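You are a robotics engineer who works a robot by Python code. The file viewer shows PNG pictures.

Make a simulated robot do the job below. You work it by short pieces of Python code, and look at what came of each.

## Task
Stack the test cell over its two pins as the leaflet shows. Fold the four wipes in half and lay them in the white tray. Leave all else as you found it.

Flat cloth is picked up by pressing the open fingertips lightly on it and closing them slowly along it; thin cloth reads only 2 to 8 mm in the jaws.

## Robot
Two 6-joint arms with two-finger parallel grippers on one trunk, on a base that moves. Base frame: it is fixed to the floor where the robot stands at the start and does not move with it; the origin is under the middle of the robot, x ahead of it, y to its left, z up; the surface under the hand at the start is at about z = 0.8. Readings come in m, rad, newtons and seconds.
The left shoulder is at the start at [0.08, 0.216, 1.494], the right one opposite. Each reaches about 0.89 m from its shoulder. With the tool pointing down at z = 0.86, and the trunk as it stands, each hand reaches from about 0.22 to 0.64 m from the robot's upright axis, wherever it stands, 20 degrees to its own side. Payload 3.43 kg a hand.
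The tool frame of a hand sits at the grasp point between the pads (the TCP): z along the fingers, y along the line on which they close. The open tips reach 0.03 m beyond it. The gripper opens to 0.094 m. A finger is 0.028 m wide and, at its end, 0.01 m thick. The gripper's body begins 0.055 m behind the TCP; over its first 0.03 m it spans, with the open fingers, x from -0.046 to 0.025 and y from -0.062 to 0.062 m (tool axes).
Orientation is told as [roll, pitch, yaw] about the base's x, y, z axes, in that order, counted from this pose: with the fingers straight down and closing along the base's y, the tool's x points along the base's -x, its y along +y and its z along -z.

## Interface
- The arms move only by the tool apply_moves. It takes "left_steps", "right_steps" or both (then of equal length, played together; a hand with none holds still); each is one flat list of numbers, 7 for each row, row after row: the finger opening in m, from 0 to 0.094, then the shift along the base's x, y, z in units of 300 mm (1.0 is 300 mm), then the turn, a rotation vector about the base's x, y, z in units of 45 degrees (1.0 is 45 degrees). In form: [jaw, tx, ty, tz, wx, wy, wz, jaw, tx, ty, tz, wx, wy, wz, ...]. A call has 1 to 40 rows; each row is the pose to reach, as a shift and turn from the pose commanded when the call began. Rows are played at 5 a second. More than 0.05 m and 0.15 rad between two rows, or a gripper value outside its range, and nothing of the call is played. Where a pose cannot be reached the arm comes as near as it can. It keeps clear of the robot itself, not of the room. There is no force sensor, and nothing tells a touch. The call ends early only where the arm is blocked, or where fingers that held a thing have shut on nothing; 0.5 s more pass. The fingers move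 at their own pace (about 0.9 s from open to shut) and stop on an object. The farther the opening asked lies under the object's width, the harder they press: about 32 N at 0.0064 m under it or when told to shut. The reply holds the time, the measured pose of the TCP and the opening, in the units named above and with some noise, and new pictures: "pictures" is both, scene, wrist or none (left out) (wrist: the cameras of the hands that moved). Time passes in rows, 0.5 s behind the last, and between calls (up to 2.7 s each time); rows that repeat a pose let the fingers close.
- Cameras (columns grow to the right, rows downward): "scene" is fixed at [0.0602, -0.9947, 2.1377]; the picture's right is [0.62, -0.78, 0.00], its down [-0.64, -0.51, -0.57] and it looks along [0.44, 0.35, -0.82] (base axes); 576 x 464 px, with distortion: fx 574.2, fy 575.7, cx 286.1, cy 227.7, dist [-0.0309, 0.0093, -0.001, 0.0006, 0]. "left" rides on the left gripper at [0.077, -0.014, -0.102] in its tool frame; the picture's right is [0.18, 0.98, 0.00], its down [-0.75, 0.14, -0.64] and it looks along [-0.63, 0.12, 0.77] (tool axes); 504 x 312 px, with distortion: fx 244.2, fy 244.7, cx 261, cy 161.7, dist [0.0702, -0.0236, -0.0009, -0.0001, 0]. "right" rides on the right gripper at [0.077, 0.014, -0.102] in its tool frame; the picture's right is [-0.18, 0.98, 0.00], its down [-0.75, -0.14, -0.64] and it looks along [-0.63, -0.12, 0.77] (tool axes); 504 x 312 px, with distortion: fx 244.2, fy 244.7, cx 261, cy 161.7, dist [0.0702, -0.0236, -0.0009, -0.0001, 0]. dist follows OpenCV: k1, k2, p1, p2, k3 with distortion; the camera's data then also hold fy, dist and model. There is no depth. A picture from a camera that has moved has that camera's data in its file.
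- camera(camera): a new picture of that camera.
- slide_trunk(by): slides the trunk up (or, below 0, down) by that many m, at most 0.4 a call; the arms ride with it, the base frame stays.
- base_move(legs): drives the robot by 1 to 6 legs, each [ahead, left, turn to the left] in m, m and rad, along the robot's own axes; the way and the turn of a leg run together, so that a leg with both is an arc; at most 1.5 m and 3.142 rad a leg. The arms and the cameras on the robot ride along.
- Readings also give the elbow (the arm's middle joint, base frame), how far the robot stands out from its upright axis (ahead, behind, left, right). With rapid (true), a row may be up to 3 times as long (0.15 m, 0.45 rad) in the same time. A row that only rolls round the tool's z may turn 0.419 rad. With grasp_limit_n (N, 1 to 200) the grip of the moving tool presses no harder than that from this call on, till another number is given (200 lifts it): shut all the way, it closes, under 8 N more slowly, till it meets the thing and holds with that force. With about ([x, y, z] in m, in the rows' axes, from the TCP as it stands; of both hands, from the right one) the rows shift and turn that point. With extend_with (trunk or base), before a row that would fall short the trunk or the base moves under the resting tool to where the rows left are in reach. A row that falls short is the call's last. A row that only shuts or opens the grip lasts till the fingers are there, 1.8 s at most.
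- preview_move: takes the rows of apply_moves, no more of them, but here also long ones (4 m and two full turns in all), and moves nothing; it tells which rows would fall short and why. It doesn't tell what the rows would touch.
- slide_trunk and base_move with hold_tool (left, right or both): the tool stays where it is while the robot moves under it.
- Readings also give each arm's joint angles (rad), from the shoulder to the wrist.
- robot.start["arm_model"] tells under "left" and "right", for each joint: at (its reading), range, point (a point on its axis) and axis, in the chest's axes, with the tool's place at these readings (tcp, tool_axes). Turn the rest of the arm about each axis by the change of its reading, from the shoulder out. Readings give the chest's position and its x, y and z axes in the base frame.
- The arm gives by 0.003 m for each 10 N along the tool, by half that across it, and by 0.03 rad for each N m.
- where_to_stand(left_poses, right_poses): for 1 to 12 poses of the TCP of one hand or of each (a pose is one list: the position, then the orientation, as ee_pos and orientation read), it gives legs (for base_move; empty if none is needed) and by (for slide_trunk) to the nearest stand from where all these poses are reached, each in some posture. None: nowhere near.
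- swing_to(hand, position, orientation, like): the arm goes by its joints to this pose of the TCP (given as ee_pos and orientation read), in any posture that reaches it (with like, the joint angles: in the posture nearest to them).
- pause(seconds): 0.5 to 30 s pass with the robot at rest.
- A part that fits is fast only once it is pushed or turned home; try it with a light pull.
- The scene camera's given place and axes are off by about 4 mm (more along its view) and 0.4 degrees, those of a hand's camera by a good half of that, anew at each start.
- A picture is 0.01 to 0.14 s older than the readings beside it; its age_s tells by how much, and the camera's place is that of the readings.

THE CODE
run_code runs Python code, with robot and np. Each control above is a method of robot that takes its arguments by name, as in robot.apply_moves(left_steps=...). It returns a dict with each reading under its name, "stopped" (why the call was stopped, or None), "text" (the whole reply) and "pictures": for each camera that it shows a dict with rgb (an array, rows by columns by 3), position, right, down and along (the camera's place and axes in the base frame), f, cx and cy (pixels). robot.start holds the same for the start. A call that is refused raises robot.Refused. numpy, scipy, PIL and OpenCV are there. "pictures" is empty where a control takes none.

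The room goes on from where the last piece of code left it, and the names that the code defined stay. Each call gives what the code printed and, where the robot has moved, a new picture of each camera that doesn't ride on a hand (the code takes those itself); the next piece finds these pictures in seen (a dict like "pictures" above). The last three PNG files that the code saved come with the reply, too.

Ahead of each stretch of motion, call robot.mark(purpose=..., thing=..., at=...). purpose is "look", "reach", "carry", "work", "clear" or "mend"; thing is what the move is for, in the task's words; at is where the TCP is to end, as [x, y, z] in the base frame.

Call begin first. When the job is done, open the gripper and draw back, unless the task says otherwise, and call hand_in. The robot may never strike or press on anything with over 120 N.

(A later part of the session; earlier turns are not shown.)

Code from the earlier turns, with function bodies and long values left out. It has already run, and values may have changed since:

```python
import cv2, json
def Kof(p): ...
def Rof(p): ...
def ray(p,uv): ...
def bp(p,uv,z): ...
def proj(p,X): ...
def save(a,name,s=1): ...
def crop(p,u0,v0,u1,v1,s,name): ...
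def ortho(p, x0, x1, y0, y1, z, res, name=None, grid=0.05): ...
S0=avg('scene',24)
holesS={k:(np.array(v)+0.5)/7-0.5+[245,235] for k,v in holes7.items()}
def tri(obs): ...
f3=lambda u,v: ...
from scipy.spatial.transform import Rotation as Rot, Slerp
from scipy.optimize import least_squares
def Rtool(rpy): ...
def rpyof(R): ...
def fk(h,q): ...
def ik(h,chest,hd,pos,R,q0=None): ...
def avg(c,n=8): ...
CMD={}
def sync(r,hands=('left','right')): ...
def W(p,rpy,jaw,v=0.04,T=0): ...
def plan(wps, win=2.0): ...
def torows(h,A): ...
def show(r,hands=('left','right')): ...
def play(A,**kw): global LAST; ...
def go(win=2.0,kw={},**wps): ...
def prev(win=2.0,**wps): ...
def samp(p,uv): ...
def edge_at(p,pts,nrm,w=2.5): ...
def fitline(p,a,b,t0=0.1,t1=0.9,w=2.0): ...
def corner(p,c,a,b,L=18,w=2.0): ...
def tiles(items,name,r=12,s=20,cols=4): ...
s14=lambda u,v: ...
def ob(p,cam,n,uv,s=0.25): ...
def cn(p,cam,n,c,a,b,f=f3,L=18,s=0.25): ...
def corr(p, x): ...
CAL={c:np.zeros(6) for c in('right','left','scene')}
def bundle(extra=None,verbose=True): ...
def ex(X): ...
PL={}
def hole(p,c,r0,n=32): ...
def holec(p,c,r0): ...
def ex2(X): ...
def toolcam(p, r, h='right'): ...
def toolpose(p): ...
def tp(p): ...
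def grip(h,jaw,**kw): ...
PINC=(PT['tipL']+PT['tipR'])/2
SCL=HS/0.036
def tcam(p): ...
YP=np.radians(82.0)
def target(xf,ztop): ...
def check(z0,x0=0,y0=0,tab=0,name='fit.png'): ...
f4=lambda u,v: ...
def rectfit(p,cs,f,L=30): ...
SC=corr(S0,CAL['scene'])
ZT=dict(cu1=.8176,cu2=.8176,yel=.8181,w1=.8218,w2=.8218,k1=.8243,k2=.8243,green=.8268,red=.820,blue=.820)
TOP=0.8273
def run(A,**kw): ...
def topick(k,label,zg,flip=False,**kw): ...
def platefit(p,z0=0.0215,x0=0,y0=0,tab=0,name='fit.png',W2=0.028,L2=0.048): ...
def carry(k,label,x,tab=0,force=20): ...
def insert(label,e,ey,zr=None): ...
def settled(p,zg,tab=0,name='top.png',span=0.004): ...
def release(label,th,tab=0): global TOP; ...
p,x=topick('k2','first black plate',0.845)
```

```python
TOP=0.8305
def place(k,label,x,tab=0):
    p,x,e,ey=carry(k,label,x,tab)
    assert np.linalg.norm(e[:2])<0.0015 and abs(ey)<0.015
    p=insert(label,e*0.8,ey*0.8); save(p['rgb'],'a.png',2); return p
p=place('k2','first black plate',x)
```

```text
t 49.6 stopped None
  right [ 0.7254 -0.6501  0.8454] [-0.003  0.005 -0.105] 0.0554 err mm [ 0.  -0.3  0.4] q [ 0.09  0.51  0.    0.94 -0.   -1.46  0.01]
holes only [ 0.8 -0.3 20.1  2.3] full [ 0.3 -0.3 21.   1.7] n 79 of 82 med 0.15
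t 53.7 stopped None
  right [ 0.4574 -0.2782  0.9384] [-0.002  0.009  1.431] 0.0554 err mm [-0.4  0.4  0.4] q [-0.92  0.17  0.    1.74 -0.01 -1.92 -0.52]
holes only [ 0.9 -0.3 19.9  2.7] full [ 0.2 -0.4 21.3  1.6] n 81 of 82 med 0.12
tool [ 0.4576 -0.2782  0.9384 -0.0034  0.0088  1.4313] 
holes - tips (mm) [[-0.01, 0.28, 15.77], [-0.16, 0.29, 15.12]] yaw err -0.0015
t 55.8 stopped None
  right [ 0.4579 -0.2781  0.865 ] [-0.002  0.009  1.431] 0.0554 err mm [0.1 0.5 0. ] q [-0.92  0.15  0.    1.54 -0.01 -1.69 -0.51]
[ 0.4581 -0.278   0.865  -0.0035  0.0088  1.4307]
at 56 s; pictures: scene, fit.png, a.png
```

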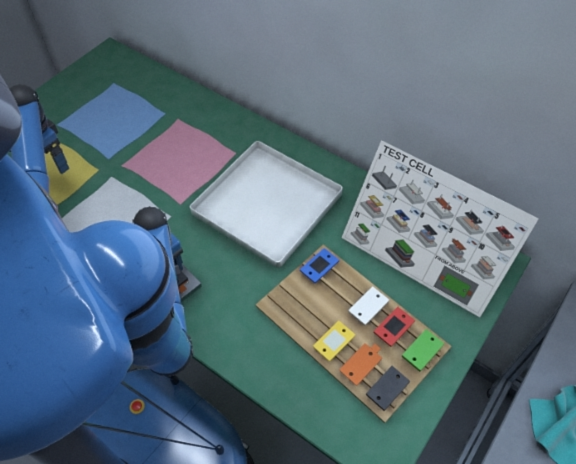

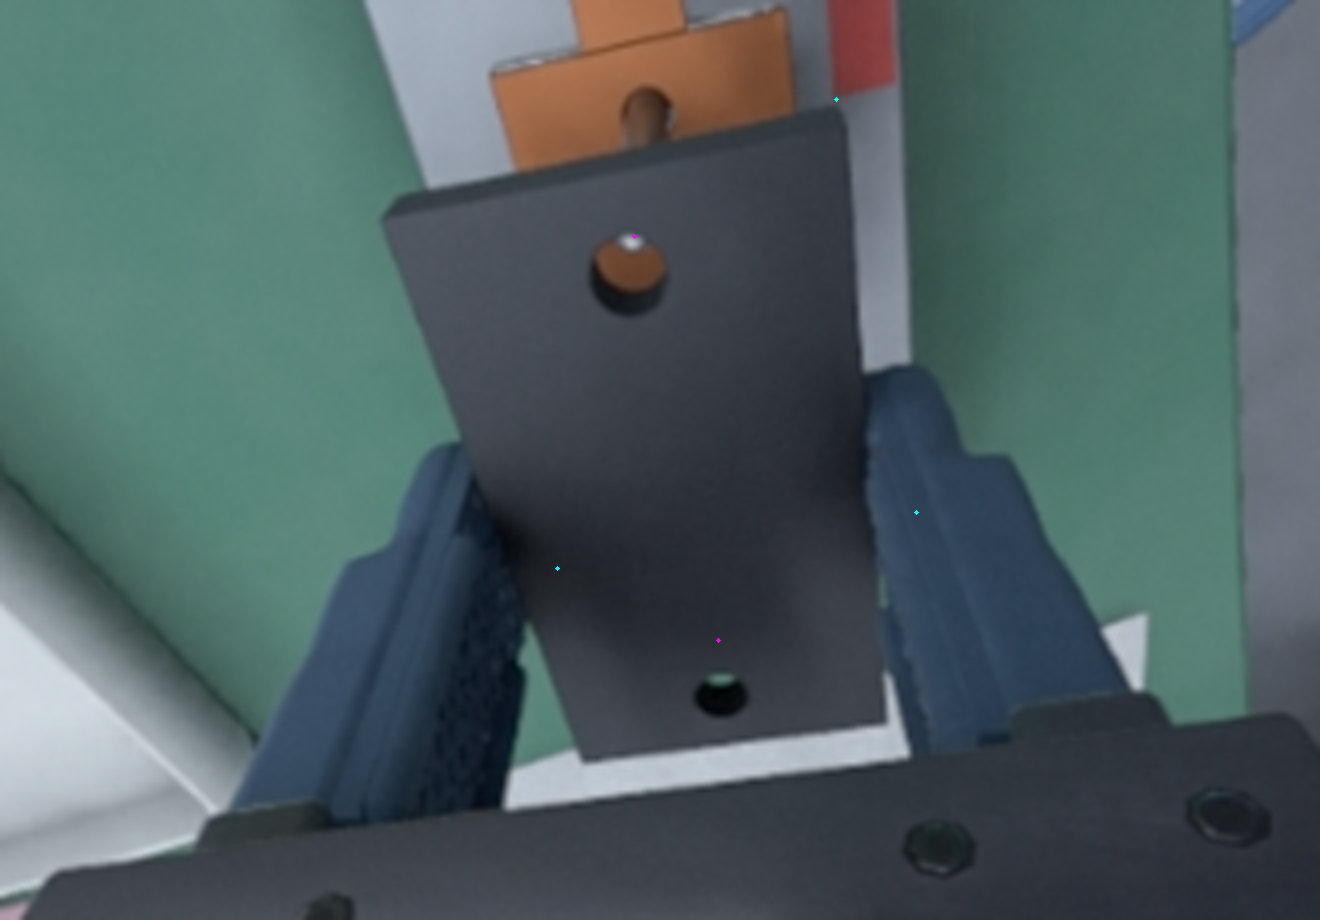

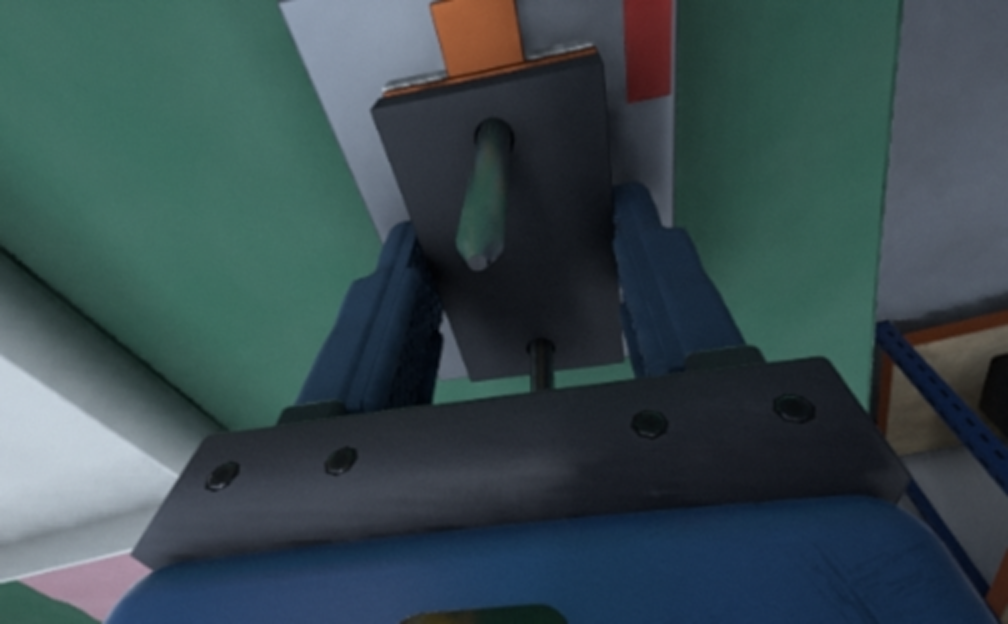

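```python
p=release('first black plate',0.010)
p,x=topick('red','red plate',0.8435)
save(p['rgb'],'a.png',2)
```

```text
t 56.6 stopped None
  right [ 0.4577 -0.2783  0.8653] [-0.002  0.009  1.431] 0.0723 err mm [-0.1  0.3  0.3] q [-0.92  0.14  0.    1.54 -0.01 -1.69 -0.51]
settled [ 0.4579 -0.2791  0.8401  1.4288 -0.0027  0.0009] inliers 49 of 54 expected 0.8405
t 61.4 stopped None
  right [ 0.7098 -0.8183  0.8439] [-0.002  0.007 -0.101] 0.0723 err mm [-0.2 -0.1  0.4] q [ 0.41  0.64  0.    0.72 -0.   -1.36 -0.3 ]
holes only [ 1.8  0.3 19.4  5.8] full [ 0.9  0.2 21.3  4.5] n 82 of 82 med 0.18
top z 0.8226109260727389
at 61 s; pictures: scene, top.png, fit.png, a.png
```

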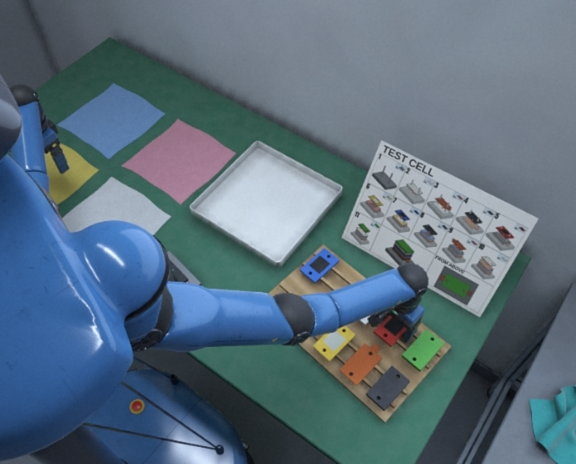

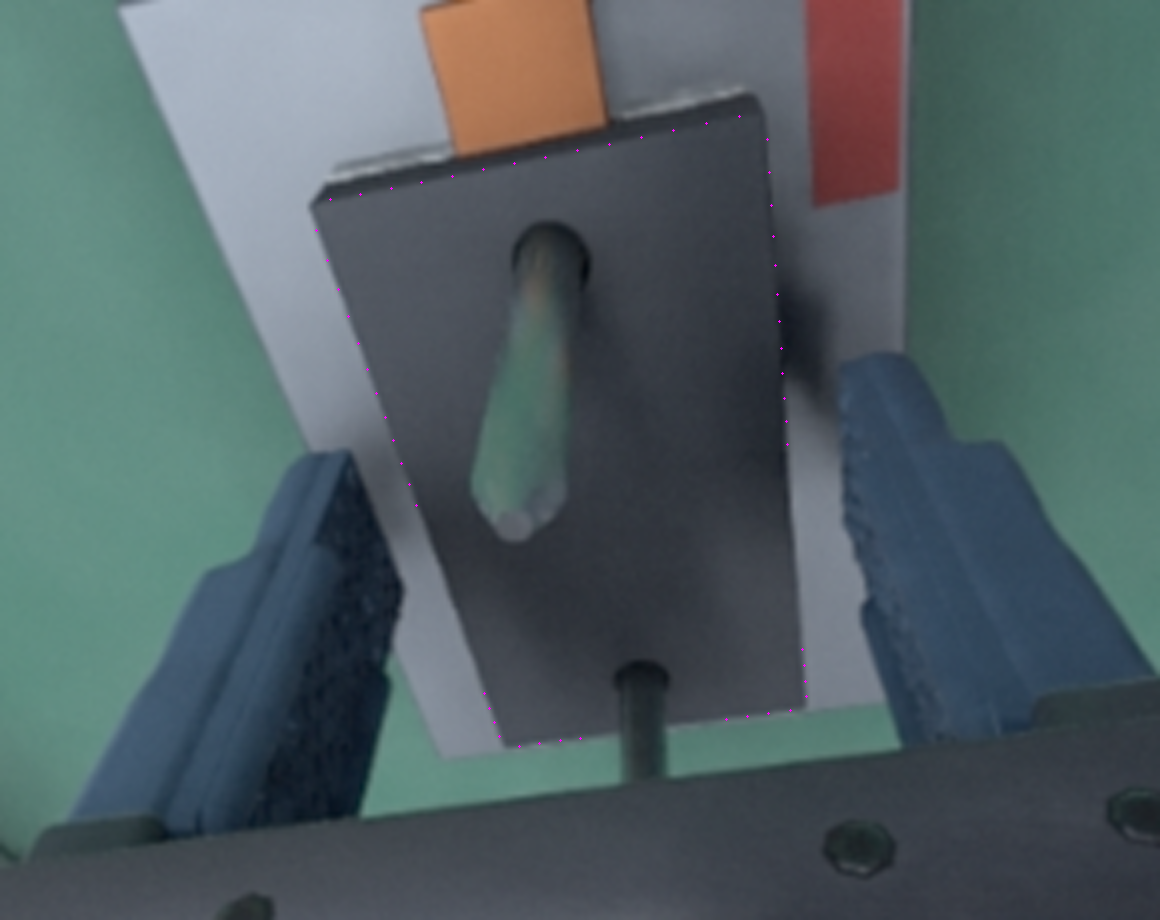

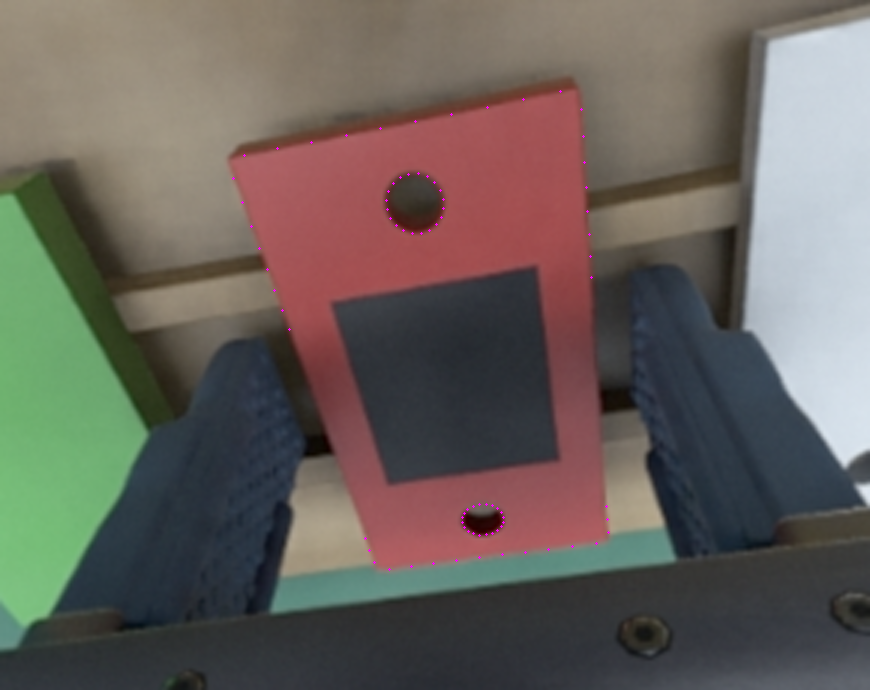

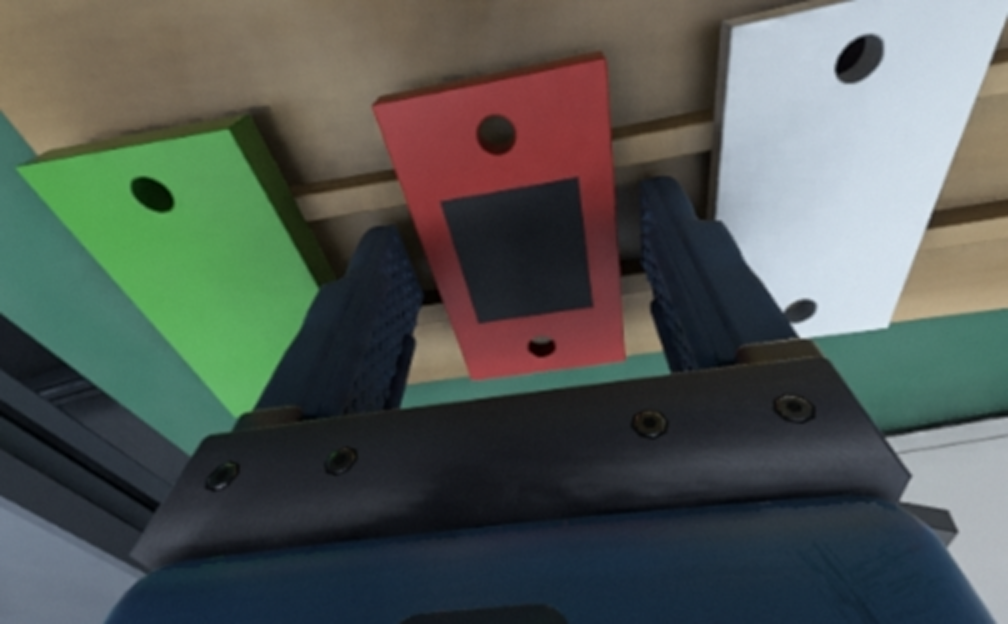

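```python
CMD['right'][3]=-0.002; CMD['right'][4]=0.005
p=place('red','red plate',x)
```

```text
t 62.6 stopped None
  right [ 0.7104 -0.8183  0.844 ] [-0.002  0.009 -0.101] 0.0554 err mm [ 0.4 -0.1  0.5] q [ 0.41  0.64  0.    0.71 -0.   -1.36 -0.3 ]
holes only [ 2.  -0.2 19.1  4.1] full [ 1.1 -0.3 20.9  2.6] n 79 of 82 med 0.16
t 66.8 stopped None
  right [ 0.4576 -0.2775  0.9384] [-0.002  0.004  1.431] 0.0551 err mm [-0.4  0.2  0.4] q [-0.92  0.17  0.    1.74 -0.   -1.91 -0.52]
holes only [ 1.5 -0.4 20.7  1.6] full [ 1.1 -0.4 21.1  1. ] n 81 of 82 med 0.16
tool [ 0.4579 -0.2774  0.9384 -0.0026  0.0035  1.431 ] 
holes - tips (mm) [[0.06, 0.2, 15.74], [-0.11, 0.23, 15.48]] yaw err -0.0012
t 68.9 stopped None
  right [ 0.4581 -0.2771  0.8744] [-0.002  0.004  1.429] 0.0551 err mm [ 0.1  0.6 -0.2] q [-0.92  0.15  0.    1.57 -0.   -1.72 -0.51]
[ 0.4582 -0.2771  0.8743 -0.0024  0.004   1.4303]
at 69 s; pictures: scene, fit.png, a.png
```

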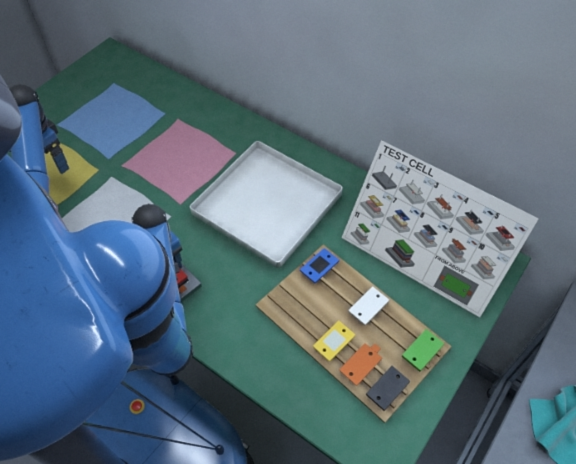

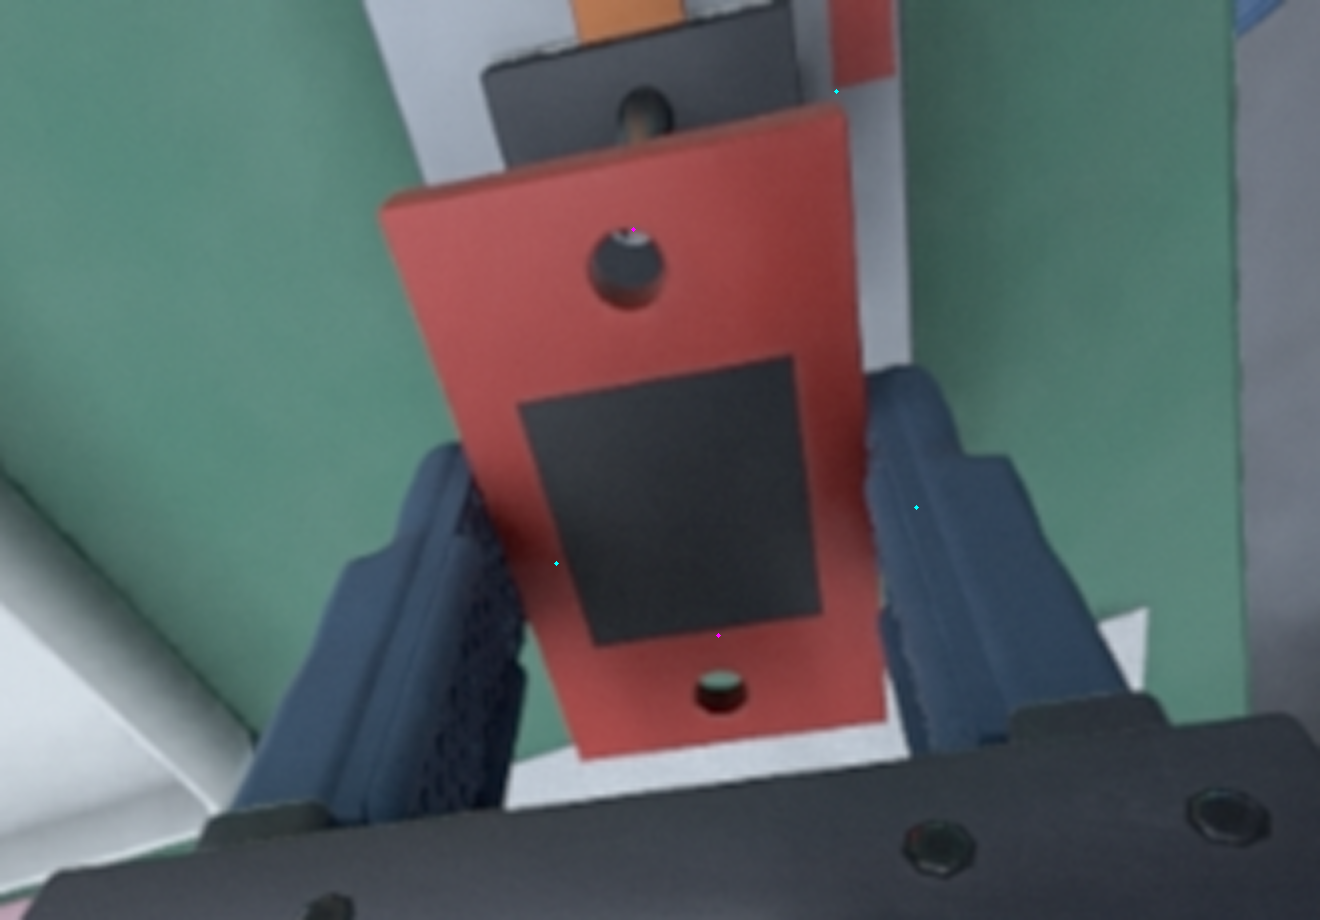

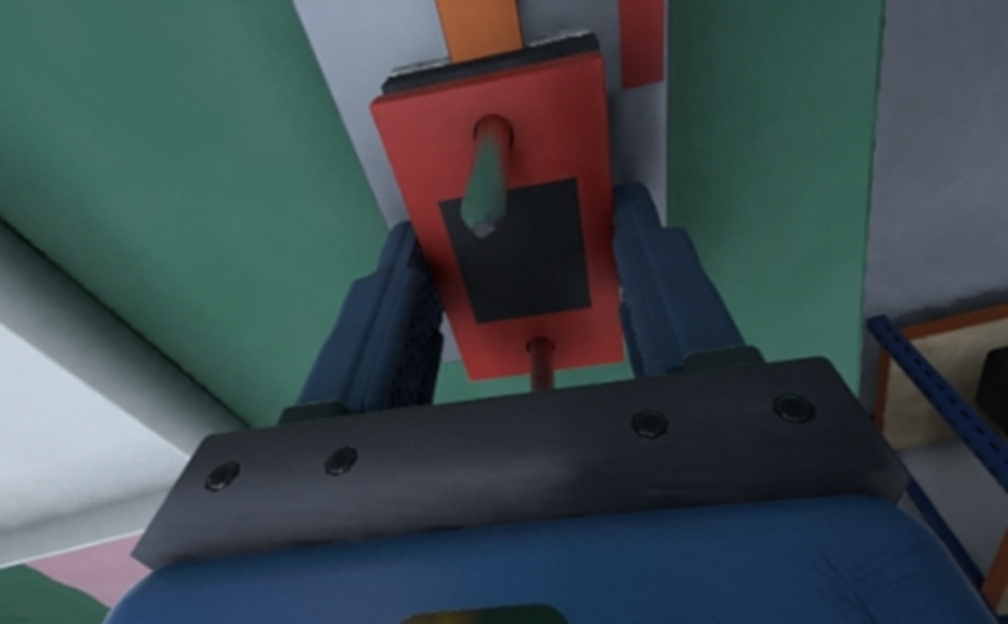

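```python
p=release('red plate',0.008)
p,x=topick('yel','yellow plate',0.843)
```

```text
t 69.7 stopped None
  right [ 0.4579 -0.2774  0.8745] [-0.002  0.004  1.429] 0.0723 err mm [-0.1  0.3 -0.1] q [-0.92  0.15  0.    1.57 -0.   -1.72 -0.51]
settled [ 0.458  -0.2786  0.8478  1.4297 -0.0025 -0.0016] inliers 52 of 54 expected 0.8480728101820281
t 74.0 stopped None
  right [ 0.5847 -0.7225  0.8431] [ 0.002  0.    -0.101] 0.0723 err mm [-0.4 -0.2  0.1] q [ 0.31  0.11  0.    1.52  0.   -1.63 -0.21]
holes only [-0.6  0.1 24.9  3. ] full [-0.8  0.1 25.   3.1] n 82 of 82 med 0.12
top z 0.8181200848786301
at 74 s; pictures: scene, top.png, fit.png
```

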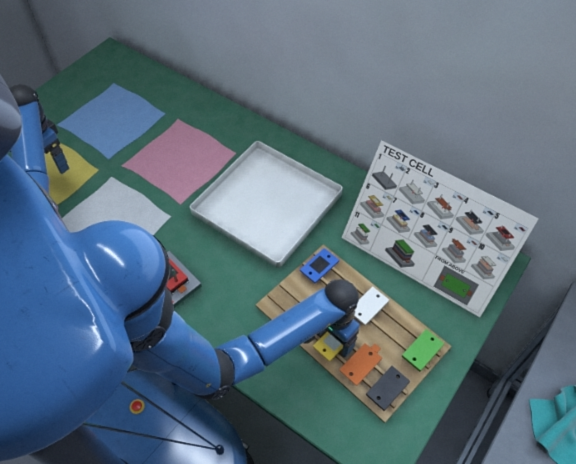

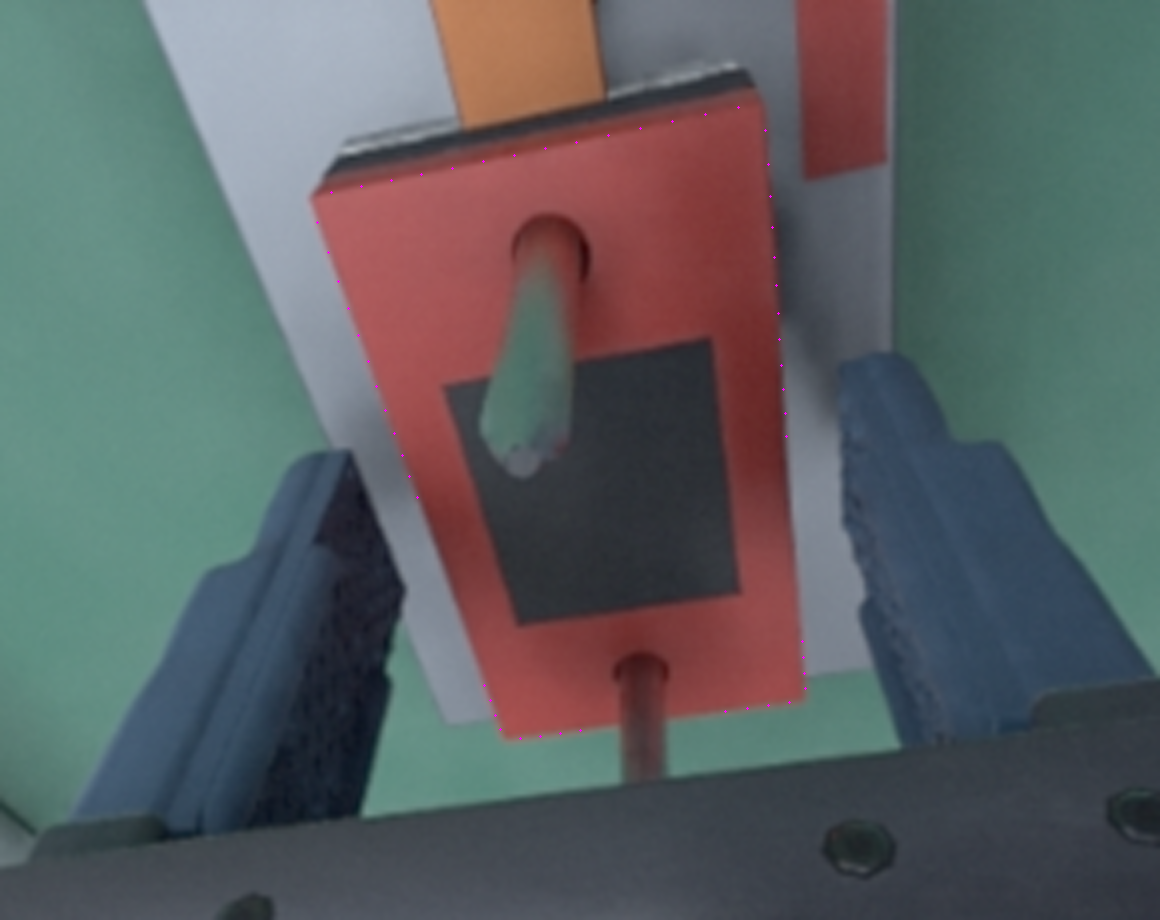

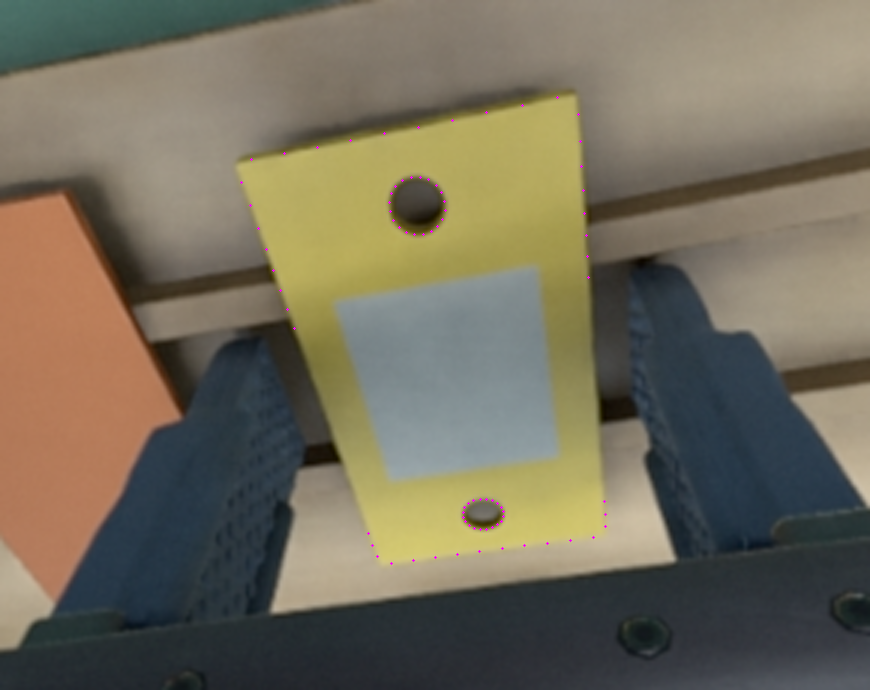

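```python
p=place('yel','yellow plate',x)
```

```text
t 75.3 stopped None
  right [ 0.5851 -0.7223  0.8435] [ 0.002  0.    -0.101] 0.0551 err mm [-0.  -0.   0.5] q [ 0.31  0.11  0.    1.52  0.   -1.63 -0.21]
holes only [-0.4 -0.4 24.5  2.6] full [-0.7 -0.4 24.7  1.2] n 80 of 82 med 0.1
t 79.4 stopped None
  right [ 0.4573 -0.2793  0.9383] [-0.002  0.     1.43 ] 0.0551 err mm [-0.4  0.2  0.3] q [-0.91  0.16  0.    1.75 -0.   -1.91 -0.52]
holes only [-0.3 -0.4 30.   2.6] full [ 0.9 -0.8 22.6 -7.7] n 39 of 82 med 0.28
tool [ 0.4576 -0.2793  0.9384 -0.0021  0.0005  1.4305] 
holes - tips (mm) [[0.49, -1.51, 14.2], [-0.26, -1.4, 14.16]] yaw err 0.007
t 81.3 stopped None
  right [ 0.4573 -0.2787  0.8827] [0.    0.002 1.43 ] 0.0551 err mm [-0.3 -0.4  0.4] q [-0.91  0.14  0.    1.6  -0.   -1.74 -0.52]
[ 0.4576 -0.2788  0.8827 -0.0017  0.001   1.4297]
at 81 s; pictures: scene, fit.png, a.png
```

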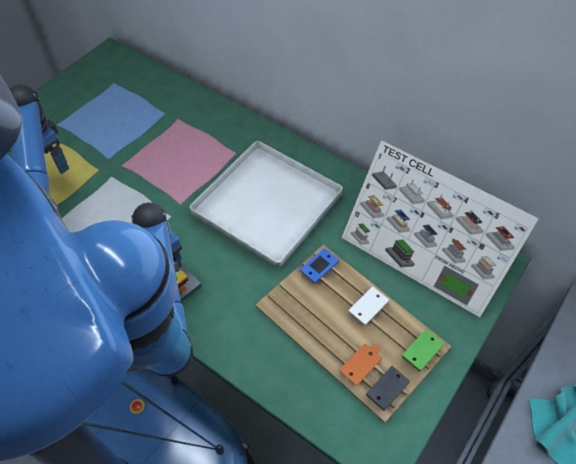

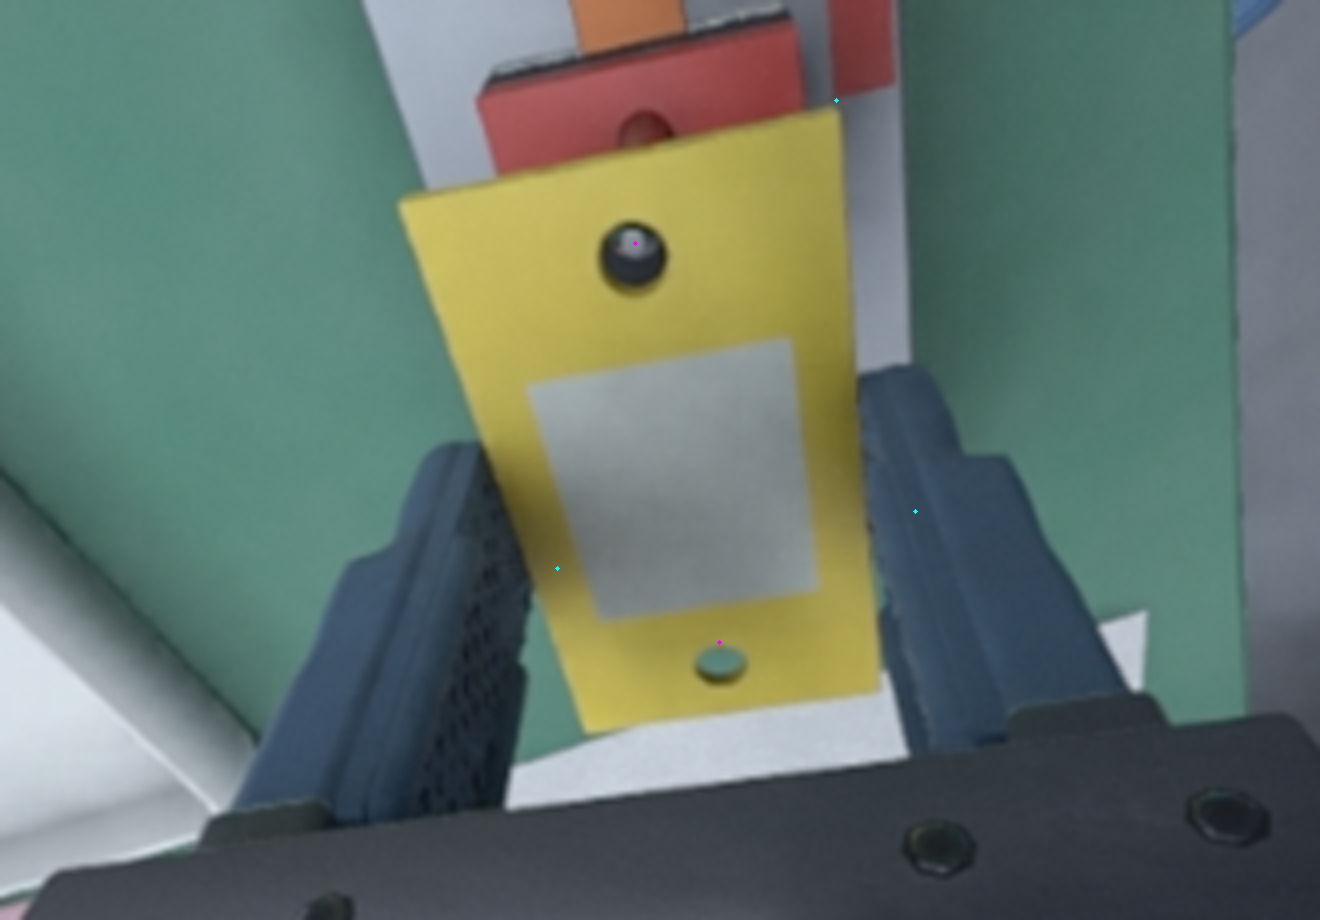

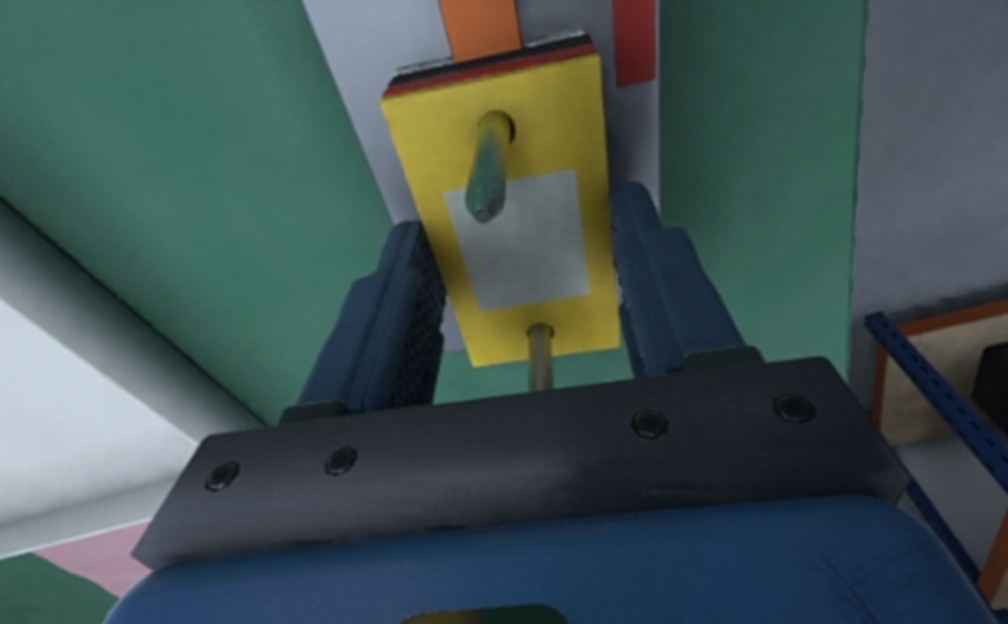

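```python
p=release('yellow plate',0.004)
ZT['blue']=0.8222
X=bp(SC,[holec(S0,u,2.0)[0] for u in holesS['blue']],ZT['blue']); PL['blue']=(X.mean(0),-0.1)
p,x=topick('blue','blue plate',0.8435)
```

```text
t 82.0 stopped None
  right [ 0.4574 -0.2786  0.8824] [0.    0.002 1.43 ] 0.072 err mm [-0.2 -0.3  0.1] q [-0.91  0.14  0.    1.6  -0.   -1.74 -0.52]
settled [ 0.458  -0.2784  0.8524  1.4274 -0.0016 -0.0056] inliers 46 of 54 expected 0.8517985242334976
t 86.6 stopped None
  right [ 0.7347 -0.5657  0.8434] [-0.004  0.    -0.101] 0.072 err mm [-0.1  0.1 -0.1] q [-0.07  0.54  0.    0.88 -0.   -1.42  0.17]
holes only [ 0.5 -0.5 20.6  4.6] full [-0.1 -0.6 21.4  4.2] n 82 of 82 med 0.12
top z 0.821983349570205
at 87 s; pictures: scene, top.png, fit.png
```

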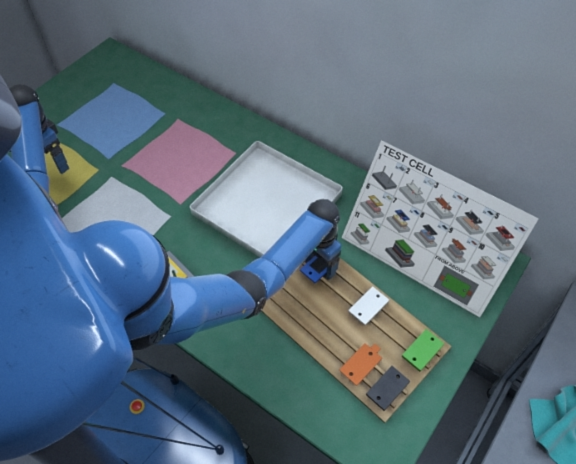

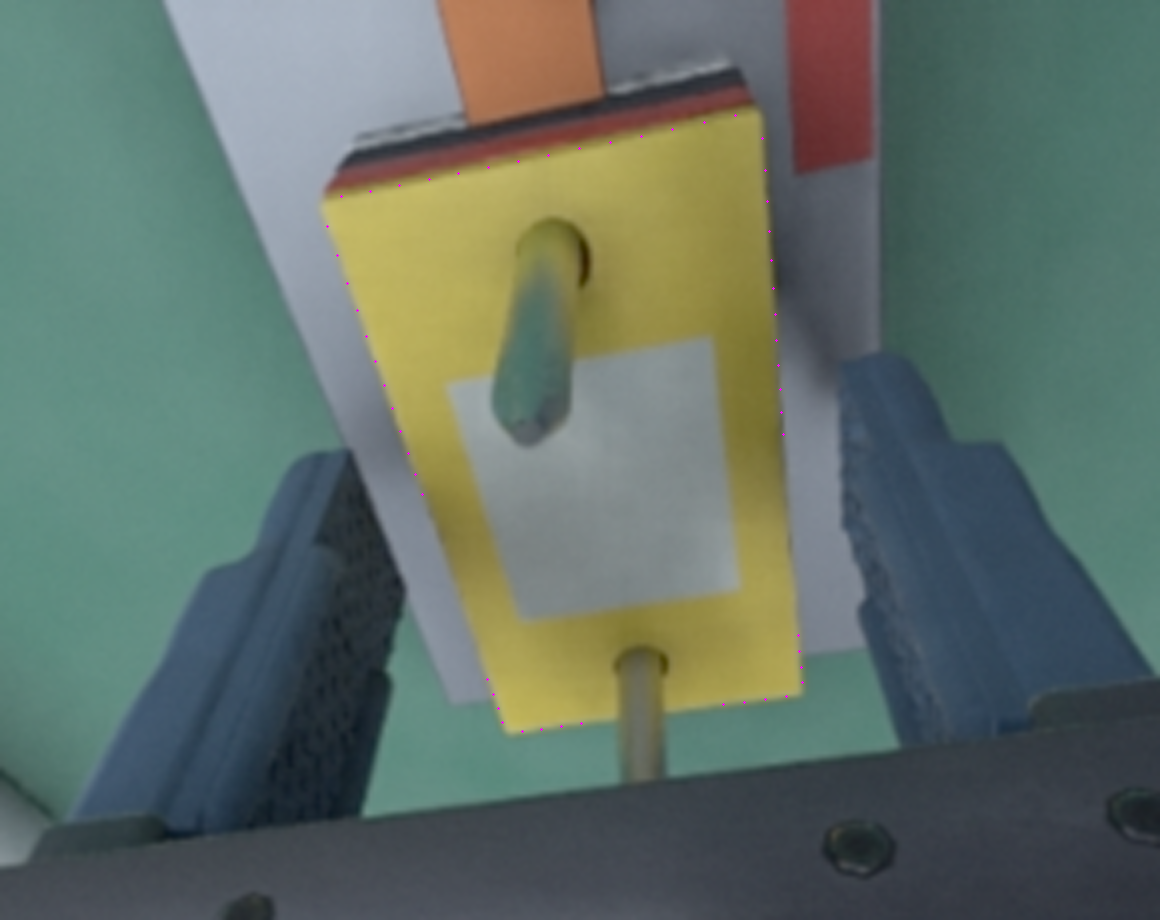

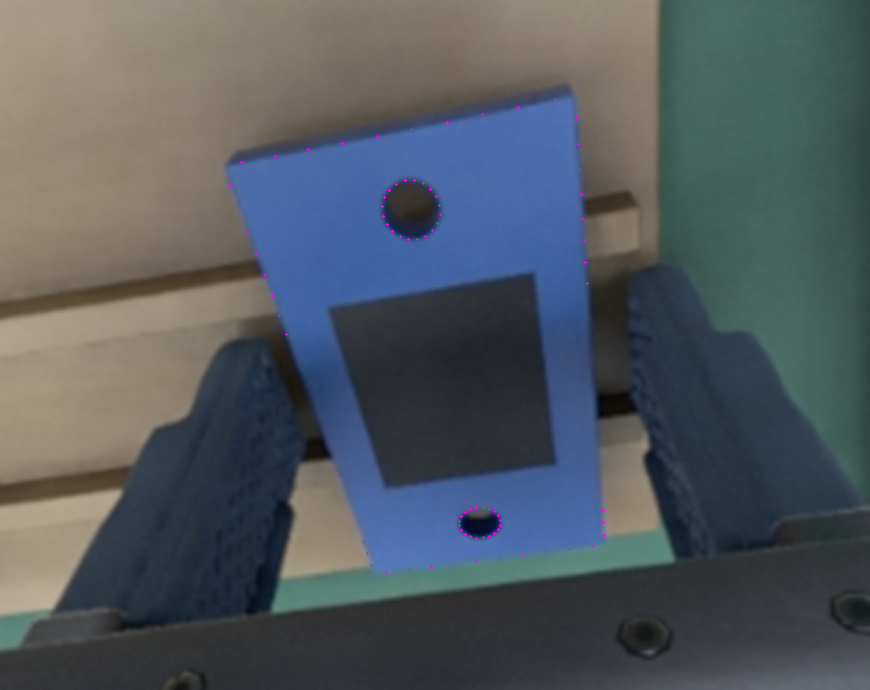

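```python
def place(k,label,x0,tab=0):
    p,x,e,ey=carry(k,label,x0,tab,force=28)
    assert np.linalg.norm(e[:2])<0.001 and abs(ey)<0.008 and abs(x[2]-x0[2])<0.0015, 'check the hold'
    p=insert(label,e*0.8,ey*0.8); save(p['rgb'],'a.png',2); return p
p=place('blue','blue plate',x)
```

```text
t 87.9 stopped None
  right [ 0.7345 -0.5654  0.8433] [-0.004  0.002 -0.101] 0.0551 err mm [-0.3  0.4 -0.2] q [-0.07  0.54  0.    0.88 -0.   -1.42  0.17]
holes only [ 0.6 -0.3 20.3  2.4] full [ 0.2 -0.4 21.   0.5] n 80 of 82 med 0.14
t 92.0 stopped None
  right [ 0.4578 -0.2786  0.9385] [0.005 0.    1.431] 0.0551 err mm [-0.   0.1  0.5] q [-0.91  0.17  0.    1.75  0.   -1.92 -0.52]
holes only [ 0.8 -0.3 19.8  2.6] full [ 0.1 -0.4 21.2  2. ] n 82 of 82 med 0.16
tool [ 0.458  -0.2786  0.9385  0.0047 -0.001   1.4312] 
holes - tips (mm) [[0.17, 0.17, 15.6], [0.06, 0.18, 15.66]] yaw err -0.002
t 93.8 stopped None
  right [ 0.4579 -0.2785  0.8873] [ 0.002 -0.005  1.431] 0.0551 err mm [0.1 0.2 0.4] q [-0.91  0.14  0.    1.62  0.   -1.75 -0.52]
[ 0.458  -0.2786  0.8873  0.0001 -0.0047  1.4304]
at 94 s; pictures: scene, fit.png, a.png
```

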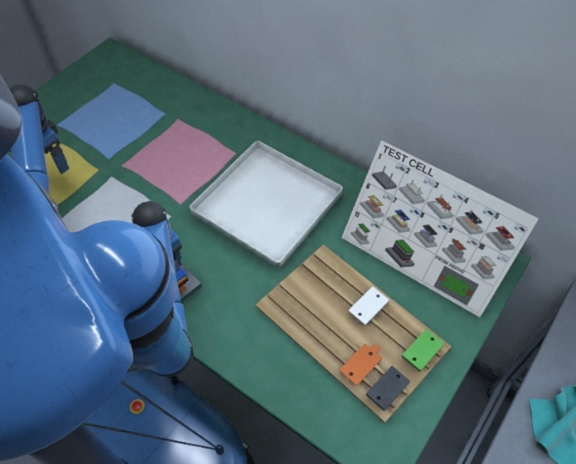

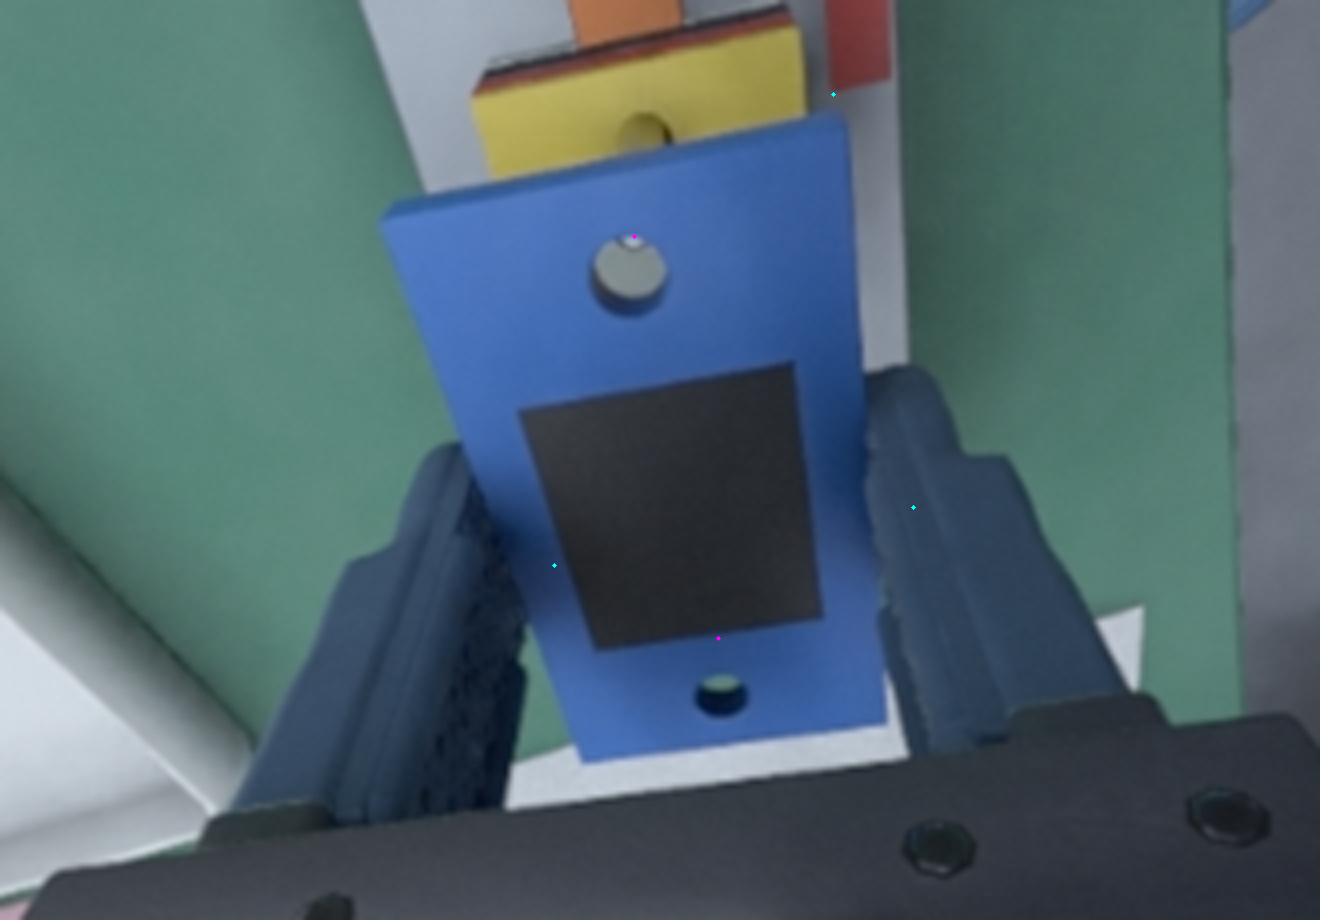

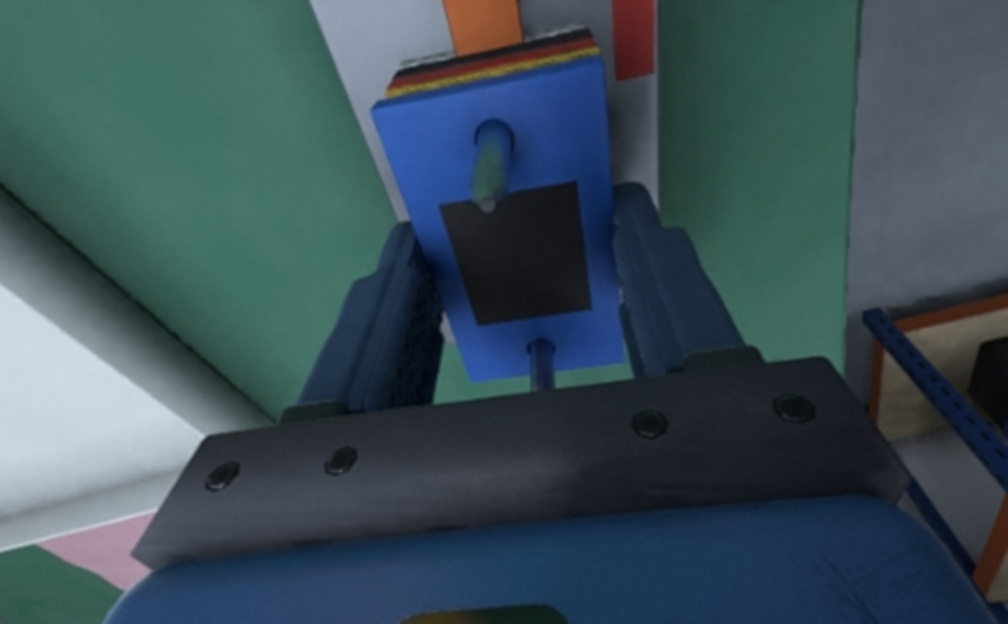

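```python
p=release('blue plate',0.008)
p,x=topick('k1','second black plate',0.844)
```

```text
t 94.6 stopped None
  right [ 0.458  -0.2784  0.8871] [ 0.002 -0.005  1.431] 0.072 err mm [0.2 0.3 0.2] q [-0.91  0.14  0.    1.61  0.   -1.75 -0.52]
settled [ 0.4585 -0.2786  0.8598  1.431  -0.0023 -0.0061] inliers 48 of 54 expected 0.8603969294426389
t 99.3 stopped None
  right [ 0.5663 -0.8921  0.8441] [ 0.     0.002 -0.1  ] 0.072 err mm [-0.1 -0.3  0.1] q [ 0.69  0.3   0.    1.26  0.   -1.56 -0.58]
holes only [ 0.1  0.7 19.1  6.2] full [-0.3  0.6 19.9  6.8] n 80 of 82 med 0.12
top z 0.8244181299149829
at 99 s; pictures: scene, top.png, fit.png
```

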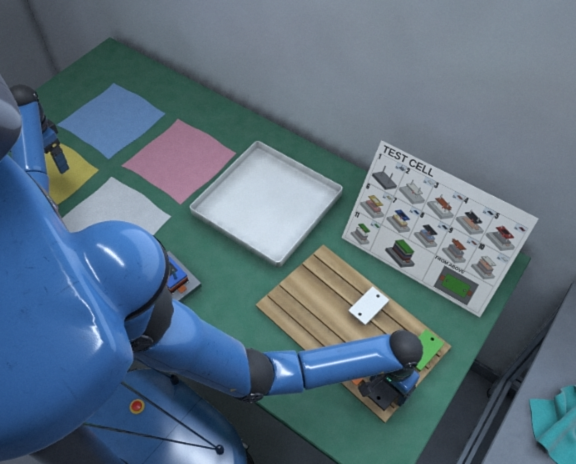

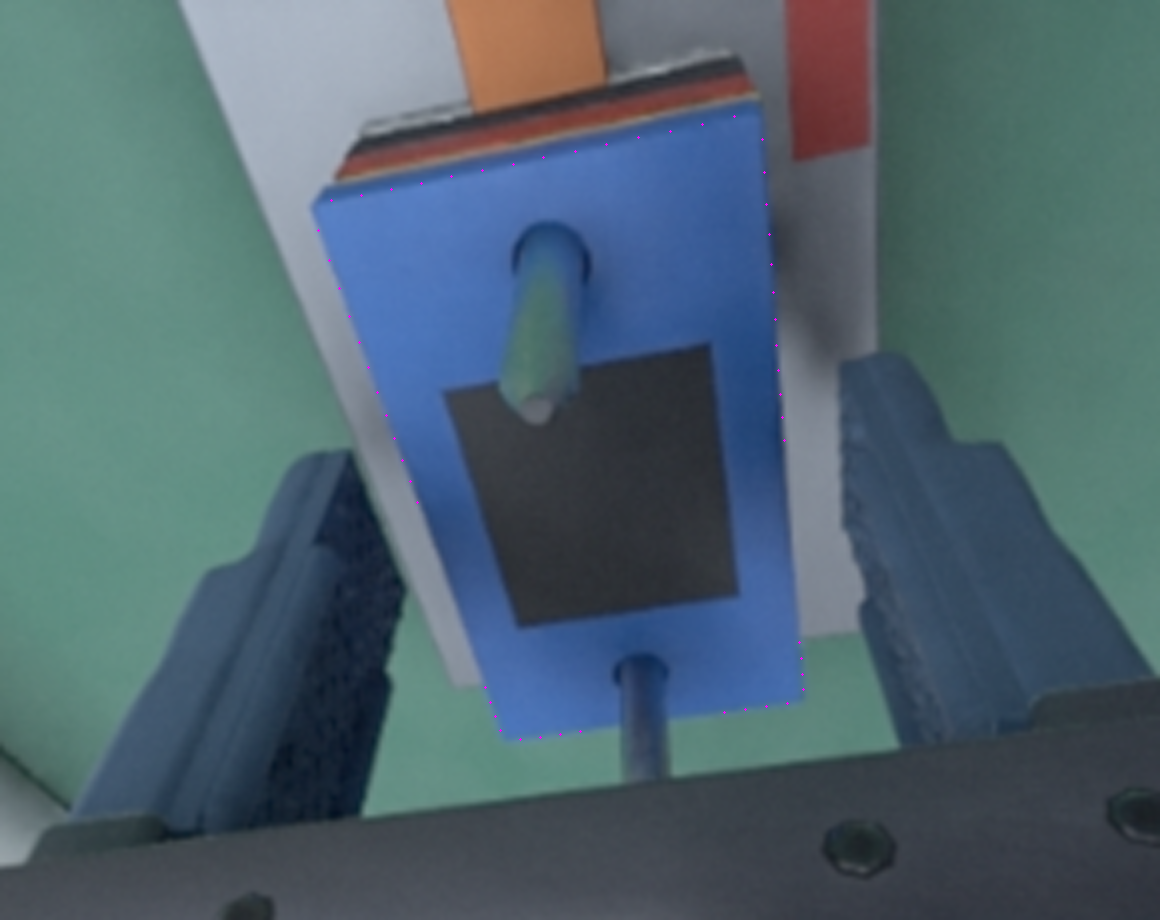

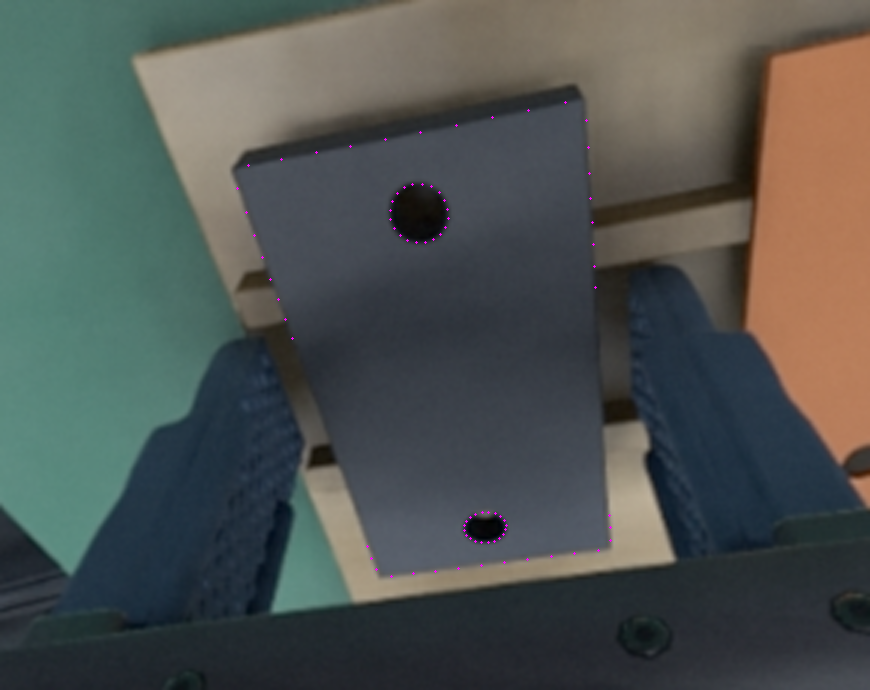

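```python
p=place('k1','second black plate',x)
```

```text
t 100.6 stopped None
  right [ 0.5665 -0.8915  0.8447] [ 0.     0.002 -0.105] 0.0554 err mm [0.1 0.3 0.7] q [ 0.68  0.3   0.    1.26 -0.   -1.57 -0.58]
holes only [ 0.1 -0.3 19.7  2.3] full [-0.3 -0.3 20.4  3.4] n 79 of 82 med 0.14
t 104.9 stopped None
  right [ 0.4579 -0.2794  0.9382] [ 0.005 -0.002  1.431] 0.0554 err mm [ 0.1 -0.3  0.2] q [-0.91  0.16  0.    1.75  0.   -1.91 -0.52]
holes only [-0.6 -0.5 20.5  1.6] full [-0.5 -0.4 20.8  4. ] n 77 of 82 med 0.12
tool [ 0.4582 -0.2792  0.9382  0.0037 -0.0017  1.4307] 
holes - tips (mm) [[0.47, 0.09, 15.73], [0.53, 0.08, 15.84]] yaw err -0.0044
t 106.7 stopped None
  right [ 0.4579 -0.2793  0.8945] [0.005 0.    1.431] 0.0554 err mm [ 0.5 -0.1  0.2] q [-0.91  0.14  0.    1.64  0.   -1.78 -0.52]
[ 0.4581 -0.2794  0.8945  0.004  -0.0009  1.4306]
at 107 s; pictures: scene, fit.png, a.png
```

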